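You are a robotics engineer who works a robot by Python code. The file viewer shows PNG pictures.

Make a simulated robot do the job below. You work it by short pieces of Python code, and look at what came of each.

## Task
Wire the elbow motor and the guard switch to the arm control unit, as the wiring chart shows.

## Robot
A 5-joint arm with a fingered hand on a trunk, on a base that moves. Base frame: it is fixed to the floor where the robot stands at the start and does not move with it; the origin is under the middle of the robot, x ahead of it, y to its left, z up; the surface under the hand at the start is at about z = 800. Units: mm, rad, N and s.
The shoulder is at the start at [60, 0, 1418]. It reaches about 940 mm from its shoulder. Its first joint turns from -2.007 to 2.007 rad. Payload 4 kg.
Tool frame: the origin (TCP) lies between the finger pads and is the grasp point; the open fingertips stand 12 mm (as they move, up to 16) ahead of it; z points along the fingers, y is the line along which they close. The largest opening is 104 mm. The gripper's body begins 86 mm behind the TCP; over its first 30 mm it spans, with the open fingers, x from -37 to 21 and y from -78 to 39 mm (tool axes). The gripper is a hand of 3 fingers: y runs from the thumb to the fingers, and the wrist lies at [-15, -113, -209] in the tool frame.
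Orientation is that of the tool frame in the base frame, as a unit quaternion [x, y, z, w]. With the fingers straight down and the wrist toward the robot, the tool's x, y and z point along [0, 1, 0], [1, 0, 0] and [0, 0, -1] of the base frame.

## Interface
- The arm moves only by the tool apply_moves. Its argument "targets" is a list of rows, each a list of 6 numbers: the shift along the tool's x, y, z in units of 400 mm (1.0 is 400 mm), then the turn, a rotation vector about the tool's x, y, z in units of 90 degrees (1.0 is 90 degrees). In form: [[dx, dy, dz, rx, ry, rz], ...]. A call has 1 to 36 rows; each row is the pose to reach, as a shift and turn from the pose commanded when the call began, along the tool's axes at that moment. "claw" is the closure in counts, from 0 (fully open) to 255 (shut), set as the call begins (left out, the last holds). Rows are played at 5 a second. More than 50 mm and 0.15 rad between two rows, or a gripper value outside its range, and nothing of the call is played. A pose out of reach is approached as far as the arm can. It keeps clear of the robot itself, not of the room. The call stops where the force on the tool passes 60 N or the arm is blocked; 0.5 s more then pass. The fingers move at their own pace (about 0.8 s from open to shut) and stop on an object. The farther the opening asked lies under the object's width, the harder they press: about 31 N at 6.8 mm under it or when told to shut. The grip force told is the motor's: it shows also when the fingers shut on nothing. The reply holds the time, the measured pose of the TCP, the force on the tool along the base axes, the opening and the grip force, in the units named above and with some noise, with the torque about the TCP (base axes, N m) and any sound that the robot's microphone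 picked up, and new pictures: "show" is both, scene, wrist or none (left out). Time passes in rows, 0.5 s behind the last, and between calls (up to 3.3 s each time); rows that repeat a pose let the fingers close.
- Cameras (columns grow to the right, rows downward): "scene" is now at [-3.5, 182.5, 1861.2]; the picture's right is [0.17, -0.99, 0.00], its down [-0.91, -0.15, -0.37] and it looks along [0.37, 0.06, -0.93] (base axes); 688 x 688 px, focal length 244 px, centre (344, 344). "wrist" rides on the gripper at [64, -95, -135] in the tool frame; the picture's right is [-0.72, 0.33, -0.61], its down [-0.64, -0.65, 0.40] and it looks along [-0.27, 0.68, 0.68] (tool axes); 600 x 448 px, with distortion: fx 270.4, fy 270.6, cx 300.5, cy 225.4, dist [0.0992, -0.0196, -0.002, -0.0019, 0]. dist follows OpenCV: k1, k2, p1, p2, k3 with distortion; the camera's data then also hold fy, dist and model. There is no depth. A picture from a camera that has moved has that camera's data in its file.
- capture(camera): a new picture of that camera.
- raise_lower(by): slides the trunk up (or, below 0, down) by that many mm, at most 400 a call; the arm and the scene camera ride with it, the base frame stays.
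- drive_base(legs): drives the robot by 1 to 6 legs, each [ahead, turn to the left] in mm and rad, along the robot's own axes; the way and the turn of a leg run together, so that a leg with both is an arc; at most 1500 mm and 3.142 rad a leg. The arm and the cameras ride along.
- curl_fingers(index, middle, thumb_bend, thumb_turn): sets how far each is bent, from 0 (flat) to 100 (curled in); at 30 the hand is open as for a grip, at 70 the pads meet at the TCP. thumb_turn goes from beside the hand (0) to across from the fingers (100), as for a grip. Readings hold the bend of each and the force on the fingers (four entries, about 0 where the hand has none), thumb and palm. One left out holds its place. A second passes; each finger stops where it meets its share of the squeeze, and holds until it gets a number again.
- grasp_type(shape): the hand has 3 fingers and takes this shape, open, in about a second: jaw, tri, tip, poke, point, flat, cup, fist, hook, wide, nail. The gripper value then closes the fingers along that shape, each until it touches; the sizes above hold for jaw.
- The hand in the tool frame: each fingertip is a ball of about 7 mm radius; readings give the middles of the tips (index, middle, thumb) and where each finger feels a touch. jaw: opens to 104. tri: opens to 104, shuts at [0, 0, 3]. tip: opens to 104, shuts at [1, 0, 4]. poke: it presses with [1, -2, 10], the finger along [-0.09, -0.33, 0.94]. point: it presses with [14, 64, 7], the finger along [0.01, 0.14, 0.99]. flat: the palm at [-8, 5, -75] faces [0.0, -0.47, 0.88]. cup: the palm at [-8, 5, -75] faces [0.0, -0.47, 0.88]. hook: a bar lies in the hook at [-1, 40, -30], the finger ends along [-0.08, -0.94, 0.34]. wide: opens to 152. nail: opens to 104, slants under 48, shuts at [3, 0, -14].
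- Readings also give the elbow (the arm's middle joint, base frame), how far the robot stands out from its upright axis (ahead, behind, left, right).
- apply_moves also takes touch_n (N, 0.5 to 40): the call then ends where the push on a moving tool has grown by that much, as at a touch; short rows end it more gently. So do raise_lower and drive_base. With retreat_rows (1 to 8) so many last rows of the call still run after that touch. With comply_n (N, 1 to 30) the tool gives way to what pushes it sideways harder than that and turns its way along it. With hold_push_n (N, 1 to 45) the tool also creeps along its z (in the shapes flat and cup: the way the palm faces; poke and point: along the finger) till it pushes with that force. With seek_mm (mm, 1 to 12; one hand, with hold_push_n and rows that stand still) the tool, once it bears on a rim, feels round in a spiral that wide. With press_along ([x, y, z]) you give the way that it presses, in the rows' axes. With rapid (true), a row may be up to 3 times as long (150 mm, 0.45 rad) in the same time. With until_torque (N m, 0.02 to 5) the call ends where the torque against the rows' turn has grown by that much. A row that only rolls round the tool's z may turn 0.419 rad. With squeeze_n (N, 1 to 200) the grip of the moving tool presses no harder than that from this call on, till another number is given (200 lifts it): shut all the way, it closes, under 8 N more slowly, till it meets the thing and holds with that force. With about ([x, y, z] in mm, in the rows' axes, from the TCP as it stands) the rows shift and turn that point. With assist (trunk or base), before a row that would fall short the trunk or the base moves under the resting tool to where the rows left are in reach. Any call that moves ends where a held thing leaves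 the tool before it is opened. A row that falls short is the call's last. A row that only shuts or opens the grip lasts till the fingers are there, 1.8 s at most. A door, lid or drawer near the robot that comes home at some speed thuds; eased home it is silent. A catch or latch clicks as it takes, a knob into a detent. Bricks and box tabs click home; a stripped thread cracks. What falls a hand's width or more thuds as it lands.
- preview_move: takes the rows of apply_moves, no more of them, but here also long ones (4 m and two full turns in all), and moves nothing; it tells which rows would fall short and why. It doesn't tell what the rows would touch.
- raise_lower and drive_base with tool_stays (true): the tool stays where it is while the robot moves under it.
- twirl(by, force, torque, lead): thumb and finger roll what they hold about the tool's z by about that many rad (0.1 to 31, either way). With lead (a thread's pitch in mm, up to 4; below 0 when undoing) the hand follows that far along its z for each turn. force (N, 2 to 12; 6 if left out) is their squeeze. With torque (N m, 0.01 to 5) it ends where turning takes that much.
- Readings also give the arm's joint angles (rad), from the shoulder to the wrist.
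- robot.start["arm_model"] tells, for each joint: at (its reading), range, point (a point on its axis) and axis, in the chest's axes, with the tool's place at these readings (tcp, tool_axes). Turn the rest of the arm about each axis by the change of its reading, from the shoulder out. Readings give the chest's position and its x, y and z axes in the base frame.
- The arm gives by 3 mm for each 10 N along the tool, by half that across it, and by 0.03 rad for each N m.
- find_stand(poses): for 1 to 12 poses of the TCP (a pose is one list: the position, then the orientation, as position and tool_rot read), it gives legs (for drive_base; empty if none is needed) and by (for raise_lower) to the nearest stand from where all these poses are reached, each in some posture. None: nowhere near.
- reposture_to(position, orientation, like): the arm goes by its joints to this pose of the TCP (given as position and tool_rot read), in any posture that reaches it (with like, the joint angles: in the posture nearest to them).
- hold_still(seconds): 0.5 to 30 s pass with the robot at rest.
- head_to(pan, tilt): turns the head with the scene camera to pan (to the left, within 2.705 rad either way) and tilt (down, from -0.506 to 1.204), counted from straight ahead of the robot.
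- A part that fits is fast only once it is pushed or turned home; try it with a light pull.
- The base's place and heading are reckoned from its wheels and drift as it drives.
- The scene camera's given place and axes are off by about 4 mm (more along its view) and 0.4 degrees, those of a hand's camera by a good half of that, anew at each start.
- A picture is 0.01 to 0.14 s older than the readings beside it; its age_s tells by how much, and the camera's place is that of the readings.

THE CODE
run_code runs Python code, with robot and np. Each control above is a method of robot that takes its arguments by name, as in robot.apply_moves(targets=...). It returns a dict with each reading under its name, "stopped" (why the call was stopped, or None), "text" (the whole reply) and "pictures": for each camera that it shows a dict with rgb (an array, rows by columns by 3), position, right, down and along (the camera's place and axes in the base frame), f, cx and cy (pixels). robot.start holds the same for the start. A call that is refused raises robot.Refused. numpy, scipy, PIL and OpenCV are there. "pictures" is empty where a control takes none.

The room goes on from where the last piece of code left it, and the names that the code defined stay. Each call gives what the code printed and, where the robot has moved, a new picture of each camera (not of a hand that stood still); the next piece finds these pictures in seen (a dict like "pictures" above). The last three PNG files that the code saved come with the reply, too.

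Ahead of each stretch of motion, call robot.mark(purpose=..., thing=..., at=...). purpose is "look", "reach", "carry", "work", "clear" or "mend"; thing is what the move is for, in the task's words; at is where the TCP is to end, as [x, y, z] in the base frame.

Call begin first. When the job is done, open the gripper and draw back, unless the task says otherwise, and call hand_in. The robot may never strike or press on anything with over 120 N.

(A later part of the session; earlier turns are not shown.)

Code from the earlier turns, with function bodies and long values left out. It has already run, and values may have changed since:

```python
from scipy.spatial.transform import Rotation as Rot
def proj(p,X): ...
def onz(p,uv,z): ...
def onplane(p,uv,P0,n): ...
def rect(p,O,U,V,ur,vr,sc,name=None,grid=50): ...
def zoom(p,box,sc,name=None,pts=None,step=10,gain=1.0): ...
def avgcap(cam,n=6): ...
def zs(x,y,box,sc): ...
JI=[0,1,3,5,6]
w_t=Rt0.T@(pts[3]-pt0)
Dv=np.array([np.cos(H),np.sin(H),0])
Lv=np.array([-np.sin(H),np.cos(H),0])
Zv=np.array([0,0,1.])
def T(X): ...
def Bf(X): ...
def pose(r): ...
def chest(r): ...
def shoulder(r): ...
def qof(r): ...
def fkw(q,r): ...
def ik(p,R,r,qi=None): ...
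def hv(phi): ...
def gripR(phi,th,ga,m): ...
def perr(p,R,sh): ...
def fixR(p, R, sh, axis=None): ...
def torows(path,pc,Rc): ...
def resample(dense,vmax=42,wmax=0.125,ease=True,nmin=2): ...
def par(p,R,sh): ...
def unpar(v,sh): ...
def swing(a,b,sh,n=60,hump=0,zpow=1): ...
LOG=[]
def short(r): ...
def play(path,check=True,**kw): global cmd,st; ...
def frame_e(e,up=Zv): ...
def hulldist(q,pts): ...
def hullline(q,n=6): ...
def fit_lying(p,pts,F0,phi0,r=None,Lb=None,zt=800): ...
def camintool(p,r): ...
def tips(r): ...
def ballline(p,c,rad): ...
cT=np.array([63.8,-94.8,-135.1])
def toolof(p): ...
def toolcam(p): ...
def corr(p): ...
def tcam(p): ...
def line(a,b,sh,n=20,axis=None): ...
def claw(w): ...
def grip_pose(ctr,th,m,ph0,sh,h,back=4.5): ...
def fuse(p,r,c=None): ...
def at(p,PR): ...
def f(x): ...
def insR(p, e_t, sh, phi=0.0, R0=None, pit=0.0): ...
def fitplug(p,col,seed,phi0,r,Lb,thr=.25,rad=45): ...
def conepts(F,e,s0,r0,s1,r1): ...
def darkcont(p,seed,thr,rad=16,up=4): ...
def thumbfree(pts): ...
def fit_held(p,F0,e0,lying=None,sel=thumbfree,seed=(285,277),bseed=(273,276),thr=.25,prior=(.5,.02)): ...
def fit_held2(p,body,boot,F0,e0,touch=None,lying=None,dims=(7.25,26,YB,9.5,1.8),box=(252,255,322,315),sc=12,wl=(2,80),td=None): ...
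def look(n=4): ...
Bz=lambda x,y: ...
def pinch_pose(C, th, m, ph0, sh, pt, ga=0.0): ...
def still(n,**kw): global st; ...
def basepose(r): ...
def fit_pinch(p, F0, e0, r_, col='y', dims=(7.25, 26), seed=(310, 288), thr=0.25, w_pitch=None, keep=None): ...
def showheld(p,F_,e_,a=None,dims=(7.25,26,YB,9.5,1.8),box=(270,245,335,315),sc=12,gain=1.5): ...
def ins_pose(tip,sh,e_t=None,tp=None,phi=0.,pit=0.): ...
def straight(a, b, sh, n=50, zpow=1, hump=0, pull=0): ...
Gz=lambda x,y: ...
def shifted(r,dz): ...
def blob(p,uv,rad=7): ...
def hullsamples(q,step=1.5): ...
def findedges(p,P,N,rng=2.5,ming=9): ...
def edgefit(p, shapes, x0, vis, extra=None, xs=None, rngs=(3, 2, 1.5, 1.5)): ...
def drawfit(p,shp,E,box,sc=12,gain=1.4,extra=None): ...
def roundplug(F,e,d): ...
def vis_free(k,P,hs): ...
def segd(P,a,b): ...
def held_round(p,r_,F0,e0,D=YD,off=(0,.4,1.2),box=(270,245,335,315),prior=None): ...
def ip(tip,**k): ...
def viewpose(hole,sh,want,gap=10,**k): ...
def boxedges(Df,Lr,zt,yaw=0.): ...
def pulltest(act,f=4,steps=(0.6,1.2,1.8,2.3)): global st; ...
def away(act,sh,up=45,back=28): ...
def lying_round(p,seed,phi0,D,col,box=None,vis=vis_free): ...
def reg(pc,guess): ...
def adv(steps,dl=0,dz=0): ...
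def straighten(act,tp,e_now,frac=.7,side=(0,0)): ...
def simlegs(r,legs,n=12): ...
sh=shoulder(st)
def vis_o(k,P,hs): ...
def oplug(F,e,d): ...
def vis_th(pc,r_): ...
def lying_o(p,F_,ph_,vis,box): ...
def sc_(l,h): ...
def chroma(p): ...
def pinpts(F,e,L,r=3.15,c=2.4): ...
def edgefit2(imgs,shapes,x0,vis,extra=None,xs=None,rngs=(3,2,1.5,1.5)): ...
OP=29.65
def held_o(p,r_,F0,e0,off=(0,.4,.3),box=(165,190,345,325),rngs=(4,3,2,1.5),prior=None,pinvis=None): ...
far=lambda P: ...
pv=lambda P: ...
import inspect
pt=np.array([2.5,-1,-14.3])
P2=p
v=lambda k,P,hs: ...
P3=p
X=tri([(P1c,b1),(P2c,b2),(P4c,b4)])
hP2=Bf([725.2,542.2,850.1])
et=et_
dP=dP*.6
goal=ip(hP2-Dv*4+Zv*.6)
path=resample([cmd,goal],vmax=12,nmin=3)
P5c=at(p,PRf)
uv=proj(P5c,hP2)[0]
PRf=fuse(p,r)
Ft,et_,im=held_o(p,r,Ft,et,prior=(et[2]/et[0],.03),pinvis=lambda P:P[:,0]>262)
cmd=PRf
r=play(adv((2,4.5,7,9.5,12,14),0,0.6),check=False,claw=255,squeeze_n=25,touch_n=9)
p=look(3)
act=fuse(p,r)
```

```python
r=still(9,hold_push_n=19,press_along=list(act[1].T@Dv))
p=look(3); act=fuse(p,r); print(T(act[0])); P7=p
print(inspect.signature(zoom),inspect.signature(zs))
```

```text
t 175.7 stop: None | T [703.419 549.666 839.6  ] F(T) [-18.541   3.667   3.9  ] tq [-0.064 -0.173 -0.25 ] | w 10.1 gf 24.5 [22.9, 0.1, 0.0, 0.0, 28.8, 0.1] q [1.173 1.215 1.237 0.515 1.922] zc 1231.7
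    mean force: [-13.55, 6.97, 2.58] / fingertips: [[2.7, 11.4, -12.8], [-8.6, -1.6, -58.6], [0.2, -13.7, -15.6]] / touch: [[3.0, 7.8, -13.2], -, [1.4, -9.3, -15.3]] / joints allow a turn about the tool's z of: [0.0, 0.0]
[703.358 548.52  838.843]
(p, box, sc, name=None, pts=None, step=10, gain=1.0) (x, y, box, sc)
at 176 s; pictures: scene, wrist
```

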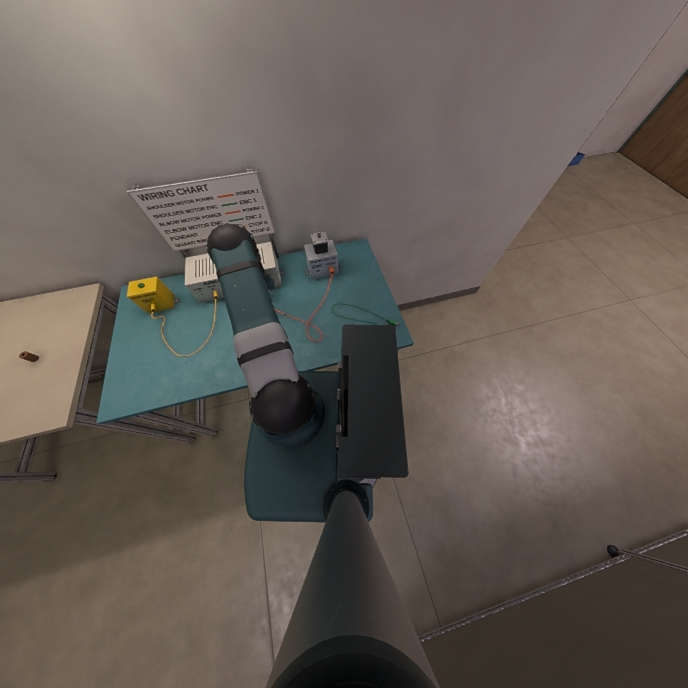

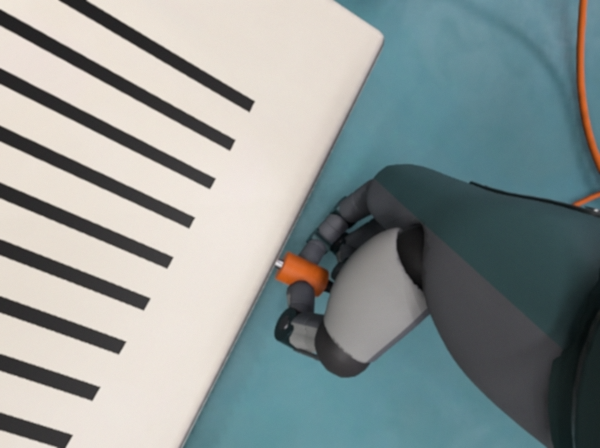

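```python
Ft7,et7,im=held_o(P7,r,Ft,et,prior=(et[2]/et[0],.06),pinvis=lambda P:P[:,0]>279,box=(235,210,355,325)); im.save('a.png')
print('F',T(act[0]+act[1]@Ft7),'tip',T(act[0]+act[1]@(Ft7+OP*et7)),'axis',T(act[1]@et7))
for r_ in LOG[-19:]:
    print(r_['time_s'],T(pose(r_)[0]),T(r_['ft_force']),T(r_['ft_torque']),T(r_['mean force']) if 'mean force' in r_ else '')
```

```text
F [14.732 -0.978 -7.688] e [ 0.932 -0.032  0.362] tip [42.36  -1.918  3.033] sd [0.162 0.316 0.439 0.02  0.027] res 0.41 60
F [715.478 541.291 847.672] tip [744.973 542.188 844.783] axis [ 0.995  0.03  -0.097]
135.5 [421.376 538.344 818.5  ] [-0.517 -0.619  0.5  ] [0.006 0.013 0.03 ] 
137.5 [410.028 544.473 794.4  ] [0.048 0.445 0.7  ] [0.014 0.048 0.   ] 
139.5 [410.028 544.473 794.1  ] [0.458 0.49  0.5  ] [-0.028 -0.01  -0.04 ] [-0.065  0.061  0.43 ]
143.9 [657.467 222.531 836.4  ] [0.131 0.796 0.2  ] [0.009 0.003 0.02 ] 
145.1 [678.399 220.18  839.2  ] [ 0.362 -0.399 -0.4  ] [0.028 0.01  0.01 ] 
147.0 [693.521 220.256 835.6  ] [-2.119 -0.041  0.5  ] [ 0.023 -0.034 -0.01 ] 
149.3 [704.803 219.757 836.8  ] [-2.799 -0.507 -1.1  ] [ 0.001 -0.032 -0.02 ] 
151.3 [715.103 220.174 836.6  ] [-11.857  -0.249  -1.4  ] [ 0.022 -0.173 -0.14 ] [-9.496 -0.544 -0.85 ]
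153.2 [712.154 220.358 838.2  ] [ 3.624 -1.426 -3.5  ] [ 0.048 -0.014  0.13 ] 
155.7 [677.22  208.432 883.7  ] [ 0.059  0.129 -0.3  ] [-0.007  0.019 -0.02 ] 
159.2 [466.646 537.682 832.2  ] [ 0.397 -0.493  0.1  ] [-0.029  0.021  0.   ] 
161.1 [466.568 539.04  797.   ] [ 0.048  0.445 -0.3  ] [-0.017  0.047  0.02 ] 
161.9 [467.653 537.843 793.6  ] [ 0.431 -0.586  0.4  ] [ 0.    0.   -0.02] 
164.1 [467.851 537.597 793.7  ] [0.447 0.806 0.   ] [-0.028 -0.01   0.02 ] [ 0.046 -0.239 -0.07 ]
168.1 [658.116 551.276 838.1  ] [ 0.538 -0.013 -0.3  ] [ 0.003 -0.009  0.01 ] 
169.4 [677.599 549.666 839.5  ] [ 0.07  -0.187  0.2  ] [ 0.006  0.013 -0.01 ] 
172.0 [693.329 549.541 837.4  ] [ 0.327 -0.305  0.3  ] [ 0.007 -0.019 -0.02 ] 
173.8 [700.224 549.651 838.   ] [-4.187  1.217  1.5  ] [-0.036 -0.046 -0.04 ] 
175.7 [703.419 549.666 839.6  ] [-18.541   3.667   3.9  ] [-0.064 -0.173 -0.25 ] [-15.13   1.81   2.58]
at 176 s; pictures: a.png
```

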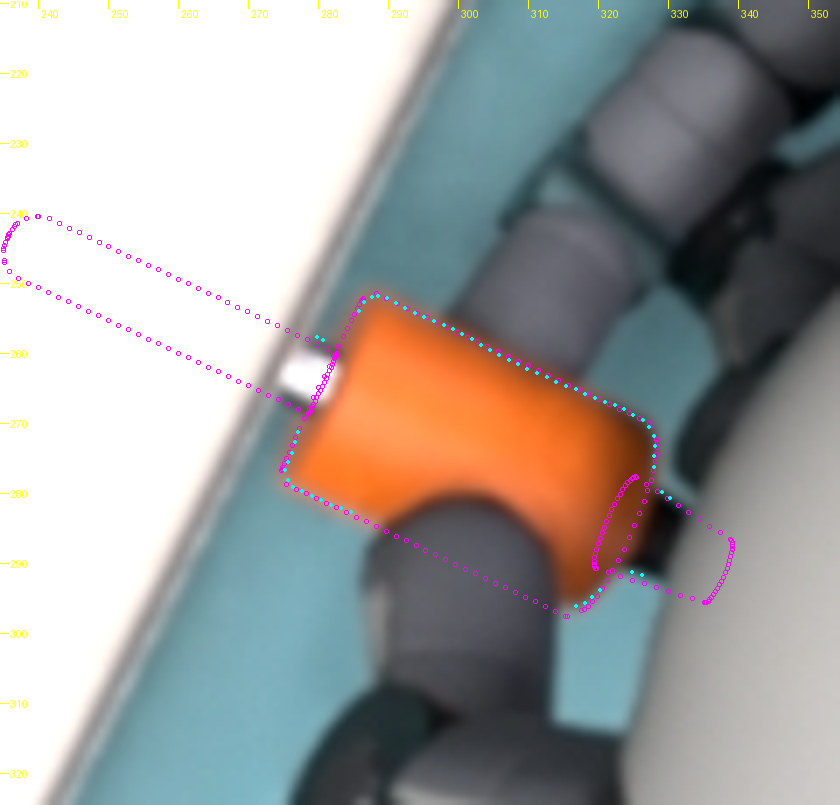

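```python
P_,R_=act; cpt=np.array([2,-1,-14.])
def rel(act,dl,dz,yaw,pitch=0.):
    P_,R_=act; Cw=P_+R_@cpt+Lv*dl+Zv*dz; R2=Rot.from_rotvec(Zv*yaw+Lv*pitch).as_matrix()@R_
    for _ in range(3): R2=fixR(Cw-R2@cpt,R2,sh,Dv)
    return Cw-R2@cpt,R2
a0=rel(act,0,0,0)
pth=[rel(act,1.3*k,1.3*k,-.02*k) for k in (.35,.7,1,1,1,1,1,1)]
rows=torows(pth,*a0)
r=robot.apply_moves(targets=rows,hold_push_n=20,press_along=list(act[1].T@Dv)); st=r; LOG.append(r); short(r)
p=look(3); act=fuse(p,r); print(T(act[0])); P8=p
Ft7,et7,im=held_o(p,r,Ft7,et,prior=(et[2]/et[0],.04),pinvis=lambda P:P[:,0]>999,box=(235,210,355,325)); im.save('a.png')
print('F',T(act[0]+act[1]@Ft7),'axis',T(act[1]@et7))
```

```text
t 177.6 stop: None | T [714.617 548.816 838.9  ] F(T) [-18.298  -1.577   1.3  ] tq [-0.004 -0.162 -0.21 ] | w 10.2 gf 24.8 [24.8, 0.0, 0.0, 0.0, 24.9, 0.0] q [1.173 1.239 1.178 0.553 1.934] zc 1231.7
    mean force: [-11.54, 4.01, 0.19] / fingertips: [[2.7, 11.4, -12.8], [-8.6, -1.6, -58.6], [0.2, -13.7, -15.6]] / touch: [[3.3, 9.1, -13.6], -, [1.5, -8.7, -15.6]] / joints allow a turn about the tool's z of: [0.0, 0.0] / heard: snap
[714.27  548.811 839.686]
F [15.884 -2.903 -9.631] e [ 0.955 -0.13   0.266] tip [44.208 -6.763 -1.757] sd [0.241 0.368 0.487 0.025 0.034] res 0.17 27
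F [727.071 541.444 851.32 ] axis [0.999 0.031 0.037]
at 178 s; pictures: scene, wrist, a.png
```

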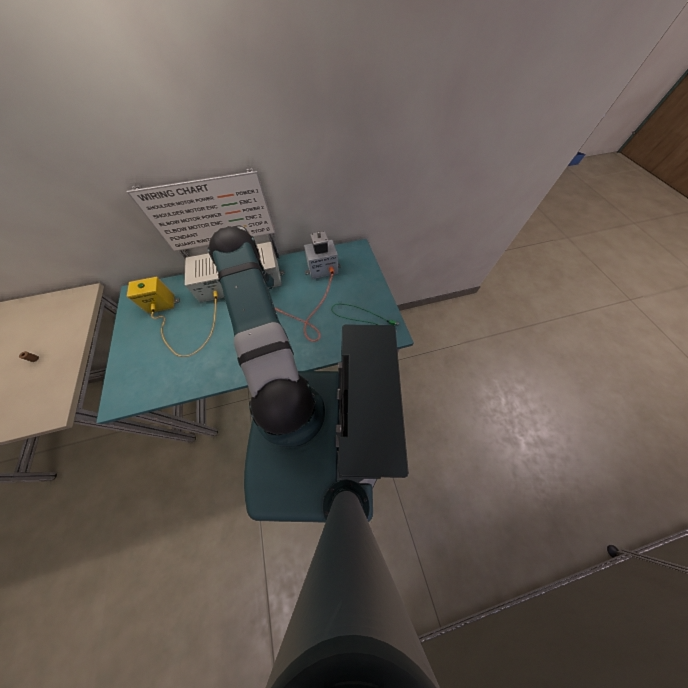

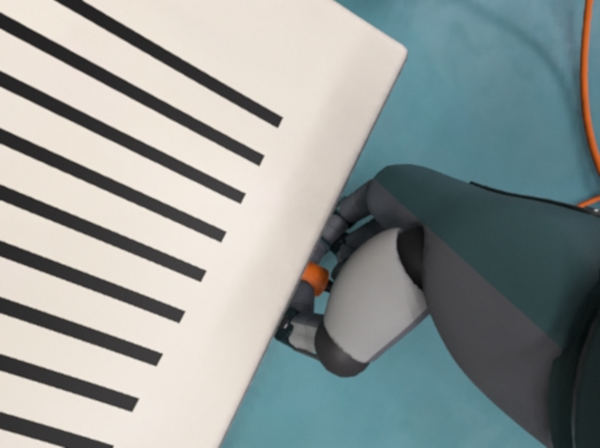

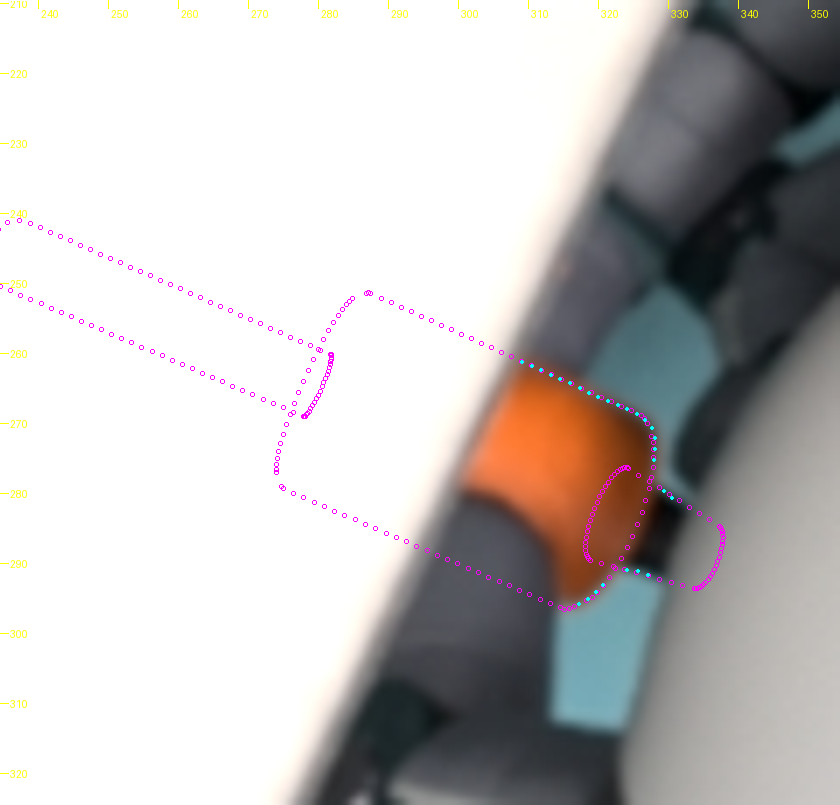

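```python
r=pulltest(act,f=18.3+3.5,steps=(3,5.5,7,8,8.8,9.5,10.2,10.9,11.6,12.3))
p=look(3); act=fuse(p,r); print(T(act[0])); P9=p
Ft7,et7,im=held_o(p,r,Ft7,et,prior=(et[2]/et[0],.04),pinvis=lambda P:P[:,0]>999,box=(235,210,355,325)); im.save('a.png')
print('F',T(act[0]+act[1]@Ft7),'axis',T(act[1]@et7))
```

```text
t 179.9 stop: None | T [711.451 550.733 839.7  ] F(T) [ 5.965 -1.409 -2.9  ] tq [0.04  0.036 0.07 ] | w 9.9 gf 25.5 [24.1, 0.0, 0.0, 0.0, 21.0, 0.0] q [1.171 1.218 1.218 0.525 1.932] zc 1231.2
    fingertips: [[2.7, 11.4, -12.8], [-8.6, -1.6, -58.6], [1.4, -14.2, -15.0]] / touch: [[2.6, 7.8, -12.9], -, [3.3, -8.8, -14.1]] / joints allow a turn about the tool's z of: [0.0, 0.0]
[711.277 549.849 839.916]
F [18.376 -3.025 -8.821] e [ 0.959 -0.111  0.263] tip [46.796 -6.308 -1.036] sd [0.261 0.368 0.491 0.023 0.033] res 0.28 34
F [726.636 542.492 851.518] axis [0.999 0.016 0.035]
at 180 s; pictures: scene, wrist, a.png
```

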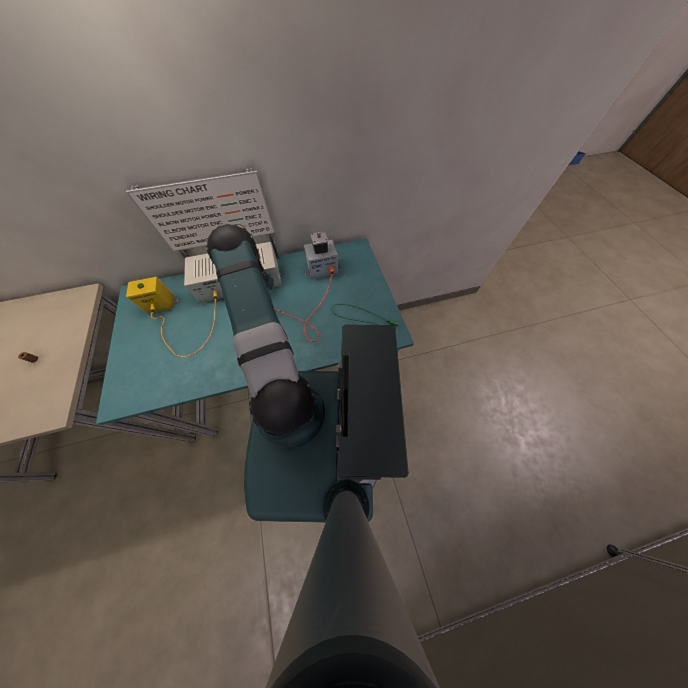

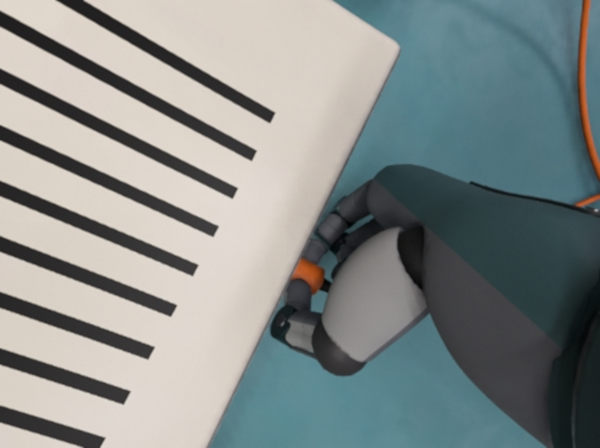

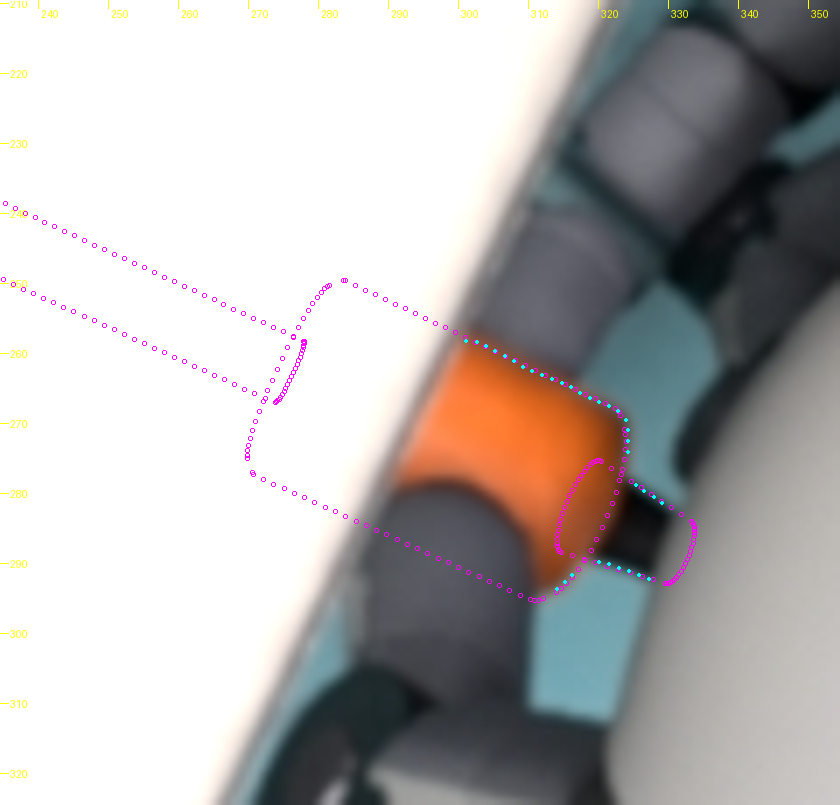

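```python
S6,_=avgcap('scene',6)
O0=Bf([0,0,0])
rect(S6,O0,-Lv,Dv,(-1000,1400),(-900,1200),.45,'a.png',grid=200)
rect(S6,Bf([0,0,800]),-Lv,Dv,(-350,100),(250,700),2,'b.png',grid=50)
for uv in ((615,550),(420,636),(687,533),(480,290),(400,308)): print(uv,T(onz(S6,uv,0)))
print([(r_['time_s'],r_['stopped']) for r_ in LOG[:6]])
print(robot.start['text'][:1500])
```

```text
(615, 550) [-824.789 -960.026    0.   ]
(420, 636) [-861.208  184.169   -0.   ]
(687, 533) [ -863.199 -1400.133     0.   ]
(480, 290) [  961.789 -1134.616     0.   ]
(400, 308) [ 958.616 -395.733    0.   ]
[(12.7, None), (14.5, None), (16.1, None), (16.6, None), (18.1, None), (19.5, 'stopped in row 5: the held thing left the tool; the commanded pose is now the measured one')]
time_s: 0.0
position: [344.0, 27.9, 954.9]
tool_rot: [0.685, 0.686, 0.19, 0.155]
ft_force: [0.3, -0.2, 0.3]
ft_torque: [0.01, -0.01, -0.03]
grip_width: 103.5
grip_force: 0.0
shape: jaw
bend: [30.0, 30.0, 30.0, 97.0]
finger forces: [0.0, 0.0, 0.0, 0.0, 0.1, 0.0]
fingertips: [[5.4, 57.6, 3.5], [-10.9, 59.2, 4.3], [0.0, -59.3, 1.8]]
joint angles: [-0.037, 1.684, 0.0, 2.328, 0.0, -2.011, 0.054]
elbow: [391.6, 11.9, 1344.5]
trunk travel left (down, up): [-931.0, 59.0]
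robot x, y, heading: [-3.3, -2.6, 0.002]
stands out: [465.0, 286.0, 326.0, 326.0]
chest position: [-0.3, 0.5, 1418.8]
chest axes: [[1.0, 0.0, 0.0], [0.0, 1.0, -0.0001], [0.0, 0.0001, 1.0]]
head pan, tilt: [0.166, 1.189]
at 180 s; pictures: a.png, b.png
```

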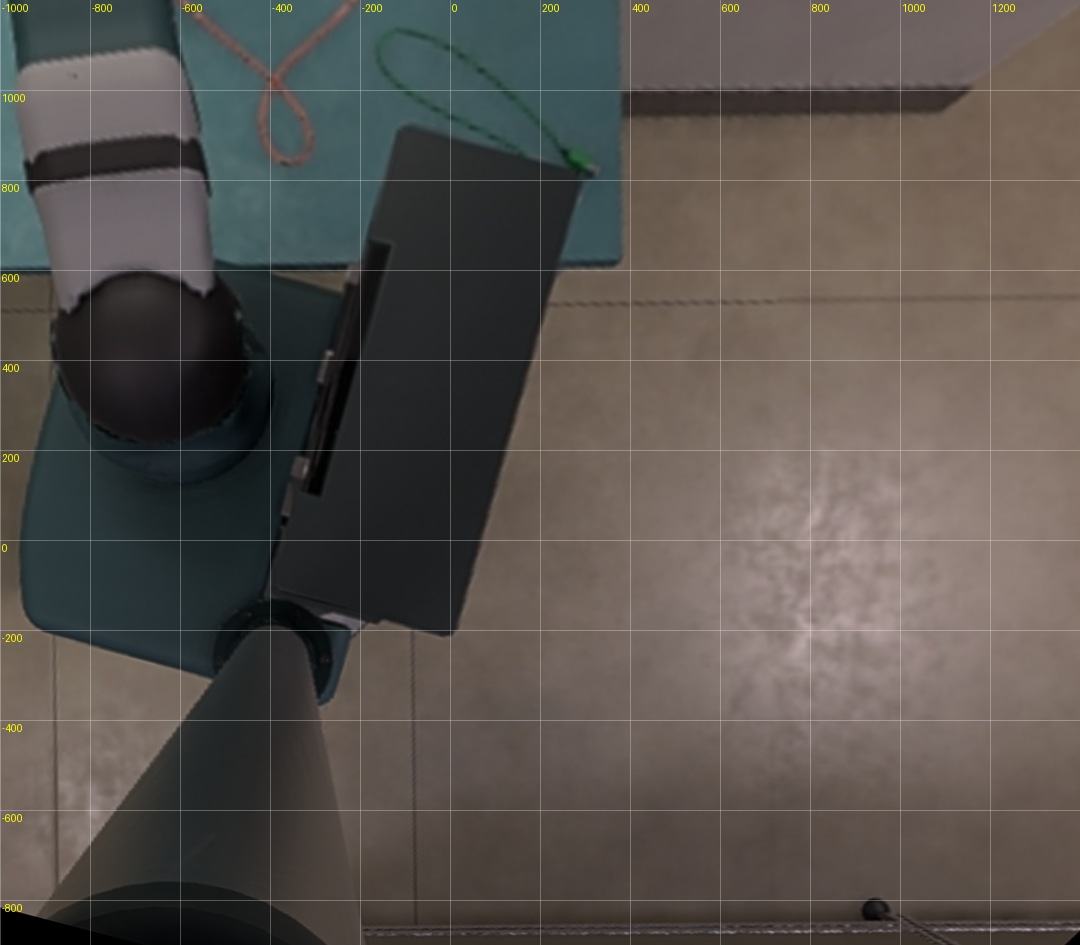

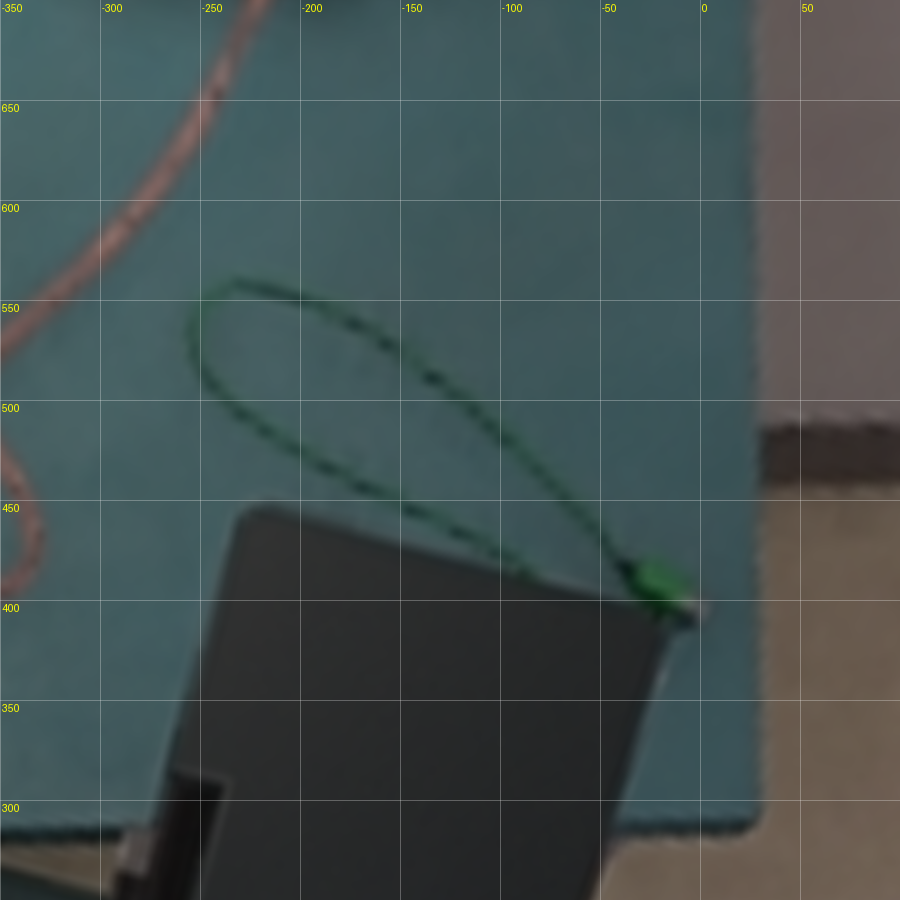

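```python
for nm,p_ in (('a.png',P3),('b.png',P2)):
    pc=tcam(p_); rect(pc,[3,0,0],[0,1,0],[0,0,-1],(-90,80),(-10,100),6,nm,grid=10)
```

```text
at 180 s; pictures: a.png, b.png
```

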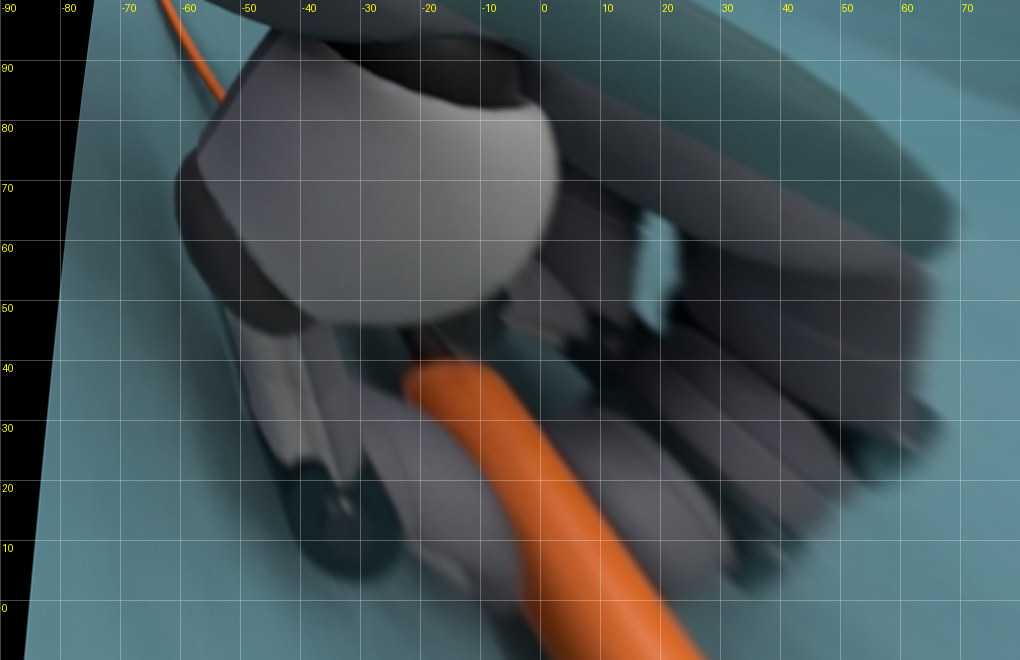

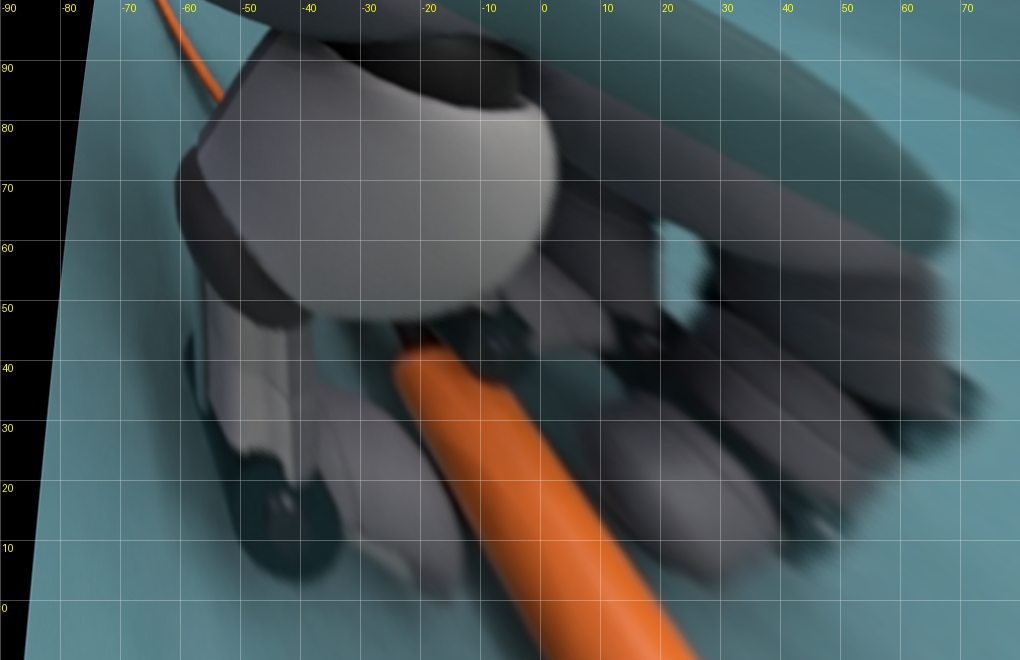

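```python
def stand(D_,L_,hd,z):
    q=dict(st); q['chest position']=list(Bf([D_,L_,z])); e=hv(np.radians(hd)); q['chest axes']=[list(e),list(np.cross(Zv,e)),[0,0,1]]; return q
from scipy.optimize import brentq
def mpose(C,ph,th):   # mirror grip, closing line level
    R=gripR(ph,th,0,1); return C-R@pt,R
def th_for(C,ph,sh_,lo=2,hi=60):
    return brentq(lambda t:perr(*mpose(C,ph,t),sh_),np.radians(lo),np.radians(hi))
for Ds in (490,520,550):
  for zc in (1130,):
    rs=stand(Ds,-330,90,zc); s_=shoulder(rs); print('stand',Ds,zc)
    for nm,C,ph,q0 in (('A',[368,42,808.5],-122,[-.4,.6,1.6,1.2,1]),('B',[402,20,808.5],-122,[-.4,.6,1.6,1.2,1]),('mot',[711,272,850],0,[.3,1,1.4,.2,-2]),('enc2',[711,487,850],0,[.3,1.4,.5,.6,-2])):
        th=th_for(Bf(C),np.radians(ph),s_); g=mpose(Bf(C),np.radians(ph),th)
        best=min([ik(*g,rs,np.array(q0[:3]+[a,b])) for a in (-1,1) for b in (-2,0,2)],key=lambda o:o[1]+200*o[2])
        print('  ',nm,'th %.1f'%np.degrees(th),best[0],round(best[1],2),round(best[2],3),'reach %.0f'%np.linalg.norm(g[0]+g[1]@w_t-s_),'cam z %.0f'%(g[0]+g[1]@cT)[2],par(*g,s_))
```

```text
stand 490 1130
   A th 36.7 [-0.726 -0.091  0.992 -1.771 -3.002] 4.03 0.073 reach 511 cam z 869 [  1.557 486.522 798.526   2.447   2.25 ]
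   B th 46.7 [-0.6   -0.051  1.009 -1.712  3.002] 1.3 0.028 reach 505 cam z 847 [  1.459 473.675 800.509   2.562   2.087]
   mot th 18.1 [ 0.728  0.116  0.939  1.974 -2.552] 0.01 0.0 reach 473 cam z 946 [  0.824 464.652 837.185   0.862  -0.498]
   enc2 th 13.1 [ 0.63   0.563  0.035  1.985 -2.422] 147.9 0.377 reach 679 cam z 954 [  0.922 673.101 836.639   0.891  -0.369]
stand 520 1130
   A th 29.3 [-0.799 -0.119  1.008 -1.834 -2.946] 0.0 0.0 reach 506 cam z 884 [  1.651 484.881 797.251   2.371   2.391]
   B th 35.5 [-0.736 -0.129  1.087 -1.84  -3.002] 3.12 0.054 reach 487 cam z 871 [  1.57  462.362 798.312   2.434   2.271]
   mot th 15.8 [ 0.683  0.1    0.971  1.974 -2.493] 0.01 0.0 reach 465 cam z 950 [  0.869 456.648 836.918   0.877  -0.439]
   enc2 th 11.4 [ 0.595  0.561  0.035  1.999 -2.375] 141.36 0.371 reach 672 cam z 956 [  0.957 666.494 836.48    0.899  -0.324]
stand 550 1130
   A th 23.7 [-0.885 -0.129  0.997 -1.863 -2.825] 0.0 0.0 reach 508 cam z 895 [  1.737 489.662 796.408   2.321   2.512]
   B th 27.9 [-0.82  -0.158  1.104 -1.903 -2.917] 0.0 0.0 reach 482 cam z 887 [  1.671 460.958 797.03    2.358   2.42 ]
   mot th 13.5 [ 0.637  0.085  0.998  1.974 -2.433] 0.01 0.0 reach 458 cam z 953 [  0.915 449.593 836.675   0.889  -0.379]
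   enc2 th 9.8 [ 0.56   0.562  0.035  2.007 -2.328] 135.38 0.369 reach 666 cam z 959 [  0.993 660.716 836.332   0.906  -0.279]
at 180 s; pictures: none, as the robot has not moved
```

```python
q0=np.array(robot.start['arm_model']['at'])[JI]
print(fkw(qof(st),st)[0]-pose(st)[0])
def bestik(g,rs):
    v=par(*g,shoulder(rs)); c,Rc=chest(rs); q1=-((v[0]-np.arctan2(Rc[1,0],Rc[0,0])+np.pi)%(2*np.pi)-np.pi)
    return min([ik(*g,rs,np.array([q1,1.,1.4,a,b])) for a in (-1,.5) for b in (-2,0,2)],key=lambda o:o[1]+200*o[2])
for Ds in (490,520,550):
  for zc in (1130,):
    rs=stand(Ds,-330,90,zc); s_=shoulder(rs); print('stand',Ds,zc)
    for nm,C,ph in (('A',[368,42,808.5],-122),('B',[402,20,808.5],-122),('mot',[711,272,850],0),('enc2',[711,487,850],0)):
        th=th_for(Bf(C),np.radians(ph),s_); g=mpose(Bf(C),np.radians(ph),th)
        best=bestik(g,rs)
        print('  ',nm,'th %.1f'%np.degrees(th),best[0],round(best[1],2),round(best[2],3),'reach %.0f'%np.linalg.norm(g[0]+g[1]@w_t-s_),'cam z %.0f'%(g[0]+g[1]@cT)[2],par(*g,s_))
print(par(*act,sh),qof(st))
```

```text
[-1.125 -1.375  0.718]
stand 490 1130
   A th 36.7 [-0.342  0.998  1.716  1.303  2.25 ] 0.0 0.0 reach 511 cam z 869 [  1.557 486.522 798.526   2.447   2.25 ]
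   B th 46.7 [-0.245  1.032  1.739  1.361  2.087] 0.01 0.0 reach 505 cam z 847 [  1.459 473.675 800.509   2.562   2.087]
   mot th 18.1 [ 0.391  0.801  1.867 -0.236 -0.498] 0.01 0.0 reach 473 cam z 946 [  0.824 464.652 837.185   0.862  -0.498]
   enc2 th 13.1 [ 0.292  1.347  0.687  0.428 -0.369] 0.0 0.0 reach 679 cam z 954 [  0.922 673.101 836.639   0.891  -0.369]
stand 520 1130
   A th 29.3 [-0.437  0.966  1.737  1.239  2.391] 0.0 0.0 reach 506 cam z 884 [  1.651 484.881 797.251   2.371   2.391]
   B th 35.5 [-0.356  0.959  1.812  1.233  2.272] 0.01 0.0 reach 487 cam z 871 [  1.57  462.362 798.312   2.434   2.271]
   mot th 15.8 [ 0.346  0.785  1.899 -0.236 -0.439] 0.01 0.0 reach 465 cam z 950 [  0.869 456.648 836.918   0.877  -0.439]
   enc2 th 11.4 [ 0.257  1.309  0.763  0.399 -0.324] 0.0 0.0 reach 672 cam z 956 [  0.957 666.494 836.48    0.899  -0.324]
stand 550 1130
   A th 23.7 [-0.523  0.956  1.725  1.21   2.512] 0.0 0.0 reach 508 cam z 895 [  1.737 489.662 796.408   2.321   2.512]
   B th 27.9 [-0.457  0.927  1.832  1.17   2.42 ] 0.0 0.0 reach 482 cam z 887 [  1.671 460.958 797.03    2.358   2.42 ]
   mot th 13.5 [ 0.299  0.77   1.926 -0.236 -0.379] 0.01 0.0 reach 458 cam z 953 [  0.915 449.593 836.675   0.889  -0.379]
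   enc2 th 9.8 [ 0.221  1.279  0.821  0.377 -0.279] 0.0 0.0 reach 666 cam z 959 [  0.993 660.716 836.332   0.906  -0.279]
[ -0.23  590.073 839.916   1.392   1.934] [1.171 1.218 1.218 0.525 1.932]
at 180 s; pictures: none, as the robot has not moved
```

```python
rs=stand(535,-330,90,1130); s_=shoulder(rs)
CA=Bf([368,42,808.5]); thA=th_for(CA,np.radians(-122),s_); gA=mpose(CA,np.radians(-122),thA)
vA=par(*gA,s_); c_,Rc_=chest(st); hd_now=np.arctan2(Rc_[1,0],Rc_[0,0]); c2,Rc2=chest(rs)
vpark=vA.copy(); vpark[0]=vA[0]-np.arctan2(Rc2[1,0],Rc2[0,0])+hd_now; vpark[2]=vA[2]+101+62
sh=shoulder(st); park=unpar(vpark,sh)
cmd=act; aw=away(act,sh)
dense=swing(aw[-1],park,sh,zpow=.7)
path=resample(dense,vmax=46,wmax=.14)
for p_,R_ in aw+path: print(T(p_),T(R_[:,2]),'cam',T(p_+R_@cT))
print(robot.preview_move(targets=torows(aw+path,*cmd))['text'])
legs=[[-950,0],[0,np.radians(-74.2)],[540,0]]
for q_ in simlegs(st,legs+[[314,np.pi/2]],2): print(basepose(q_))
```

```text
[709.777 549.849 839.916] [ 0.279  0.602 -0.748] cam [ 740.393  525.634 1012.502]
[704.602 546.234 844.403] [ 0.279  0.602 -0.748] cam [ 735.218  522.167 1017.009]
[693.253 539.004 856.375] [ 0.279  0.6   -0.749] cam [ 723.869  515.236 1029.023]
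[677.137 536.594 883.366] [ 0.279  0.6   -0.749] cam [ 707.753  512.857 1056.018]
[668.245 555.951 888.261] [ 0.251  0.606 -0.755] cam [ 702.684  533.068 1060.307]
[648.049 594.277 894.152] [ 0.193  0.613 -0.766] cam [ 690.2    573.857 1064.785]
[624.987 631.112 898.945] [ 0.133  0.615 -0.777] cam [ 674.704  614.157 1067.913]
[599.041 666.043 903.229] [ 0.073  0.611 -0.788] cam [ 656.047  653.599 1070.277]
[570.45  698.878 907.227] [ 0.012  0.601 -0.799] cam [ 634.343  691.963 1072.089]
[539.279 729.301 911.026] [-0.048  0.585 -0.81 ] cam [ 609.523  728.944 1073.43 ]
[505.689 757.046 914.687] [-0.107  0.561 -0.821] cam [ 581.613  764.251 1074.353]
[469.906 781.912 918.249] [-0.164  0.531 -0.831] cam [ 550.699  797.633 1074.885]
[432.123 803.632 921.74 ] [-0.219  0.494 -0.841] cam [ 516.829  828.776 1075.044]
[392.558 821.919 925.18 ] [-0.27   0.45  -0.851] cam [ 480.063  857.328 1074.841]
[351.506 836.569 928.587] [-0.317  0.399 -0.861] cam [ 440.545  882.988 1074.281]
[309.281 847.385 931.976] [-0.358  0.34  -0.869] cam [ 398.439  905.435 1073.364]
[266.223 854.159 935.361] [-0.393  0.275 -0.877] cam [ 353.929  924.323 1072.089]
[222.71  856.67  938.754] [-0.419  0.204 -0.885] cam [ 307.23   939.262 1070.453]
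[179.168 854.833 942.168] [-0.436  0.127 -0.891] cam [ 258.638  949.954 1068.445]
[136.042 848.571 945.612] [-0.442  0.045 -0.896] cam [ 208.472  956.074 1066.054]
[ 93.854 837.667 949.103] [-0.436 -0.041 -0.899] cam [ 157.098  957.141 1063.277]
[ 53.111 822.24  952.65 ] [-0.415 -0.129 -0.901] cam [ 104.961  952.924 1060.087]
[ 14.394 802.281 956.269] [-0.379 -0.217 -0.9  ] cam [  52.563  943.039 1056.469]
[ -9.391 786.911 958.669] [-0.346 -0.273 -0.898] cam [  18.639  933.4   1053.878]
[-19.965 779.225 959.79 ] [-0.328 -0.298 -0.896] cam [   3.069  928.097 1052.612]
every row is in reach
fingertips at the last pose, as now bent (base frame): [[264.0, 733.0, 970.0], [268.0, 749.0, 1017.0], [255.0, 757.0, 972.0]]
(array([ -84.117,  -74.746, 1231.2  ]), np.float64(74.20623054924954))
(array([-213.401, -531.813, 1231.2  ]), np.float64(74.20623054924954))
(array([-213.401, -531.813, 1231.2  ]), np.float64(37.10623054924953))
(array([-213.401, -531.813, 1231.2  ]), np.float64(0.006230549249531724))
(array([  56.599, -531.784, 1231.2  ]), np.float64(0.006230549249531724))
(array([ 326.599, -531.754, 1231.2  ]), np.float64(0.006230549249531724))
(array([ 467.942, -473.19 , 1231.2  ]), np.float64(45.00623054924954))
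(array([ 526.476, -331.834, 1231.2  ]), np.float64(90.00623054924954))
at 180 s; pictures: scene, wrist
```

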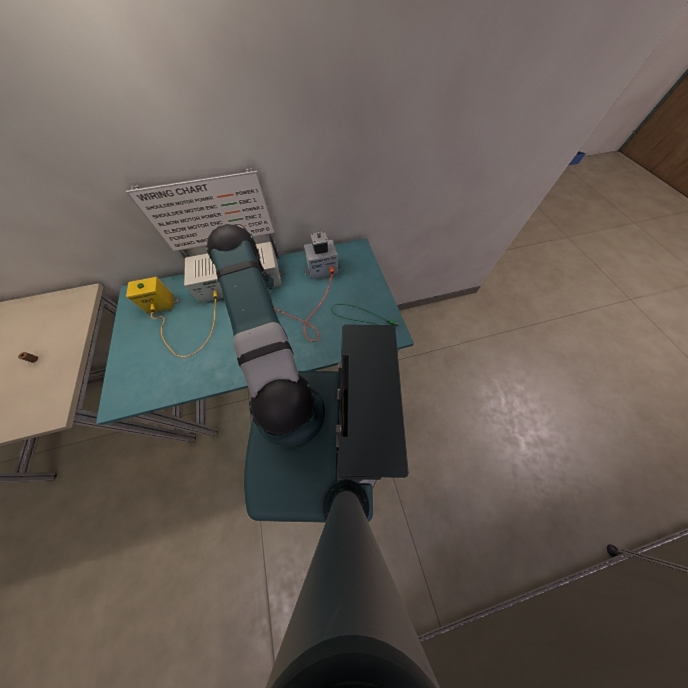

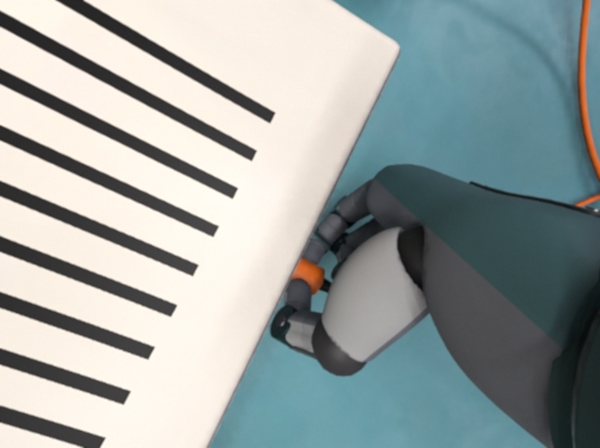

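```python
robot.mark(purpose='clear',thing='orange plug in POWER 2',at=list(map(float,park[0])))
r=play([act]+aw+path,check=False,claw=claw(28))
S7,_=avgcap('scene',5)
zoom(S7,(120,220,420,380),4,'a.png')
```

```text
t 186.7 stop: None | T [-23.23  783.118 960.6  ] F(T) [-0.201 -0.608  0.4  ] tq [-0.014  0.037  0.   ] | w 29.4 gf 0.0 [0.1, 0.0, 0.0, 0.1, 0.0, 0.0] q [-0.485  0.813  1.78   1.319  2.464] zc 1230.4
    fingertips: [[2.2, 22.0, -13.8], [-9.2, -3.9, -47.6], [2.2, -22.9, -14.5]] / joints allow a turn about the tool's z of: [0.0, 0.0]
    err to aim (T) [-3.266  3.894  0.81 ] rot [ 0.004 -0.009 -0.004]
at 187 s; pictures: scene, wrist, a.png
```

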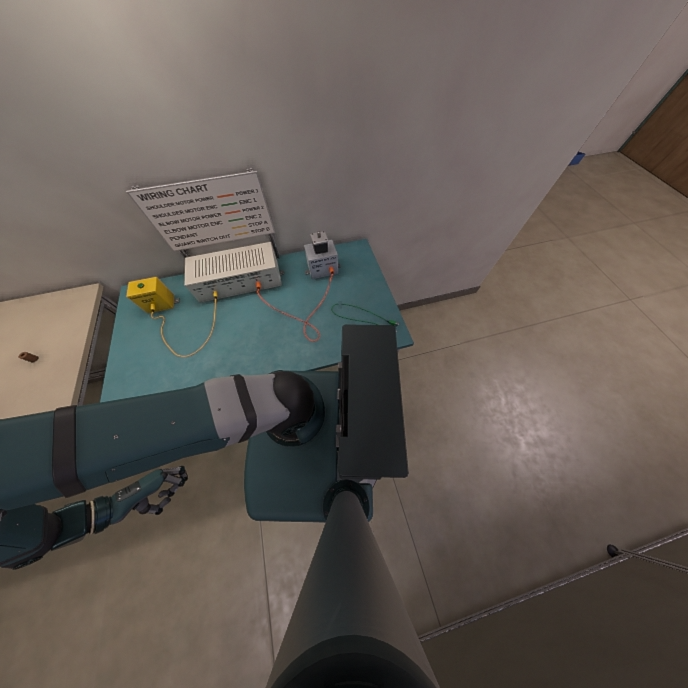

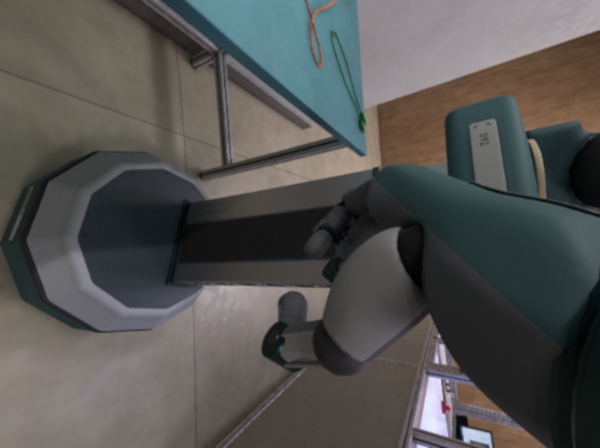

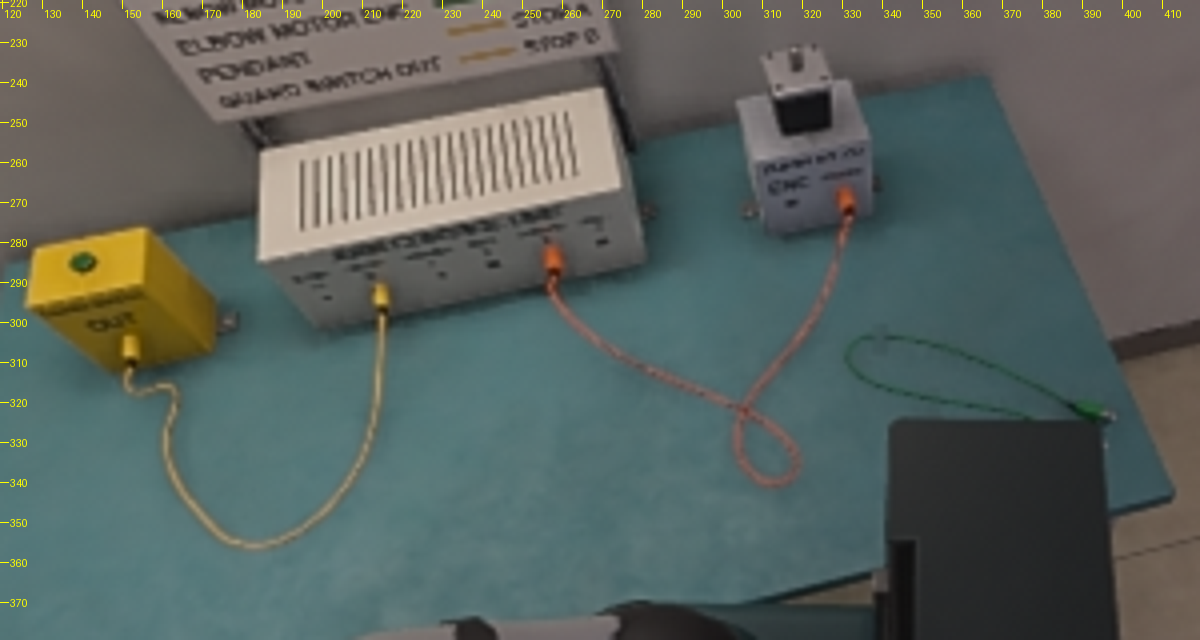

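```python
Wp=look(5); print(st['stands out'], T(Wp['position']))
rect(Wp,Bf([0,0,170]),-Lv,Dv,(-800,300),(-400,900),.8,'a.png',grid=100)
zoom(Wp,(0,0,400,340),3,'b.png')
for uv in ((201,177),(208,176),(228,164),(222,55),(193,63),(340,144)): print(uv,T(onz(Wp,uv,0)),T(onplane(Wp,uv,Bf([0,0,0]),Lv)))
```

```text
[559.0, 286.0, 326.0, 326.0] [   0.043  931.112 1052.9  ]
(201, 177) [342.976  17.909   0.   ] [349.701   0.    -20.649]
(208, 176) [355.917 -24.904   0.   ] [346.646  -0.     27.428]
(228, 164) [ 448.557 -167.333    0.   ] [380.232  -0.    160.395]
(222, 55) [1047.241 -179.747    0.   ] [877.795  -0.    170.369]
(193, 63) [892.556  18.656   0.   ] [910.804  -0.    -21.528]
(340, 144) [ 1065.854 -1945.416     0.   ] [345.039   0.    712.083]
at 187 s; pictures: a.png, b.png
```

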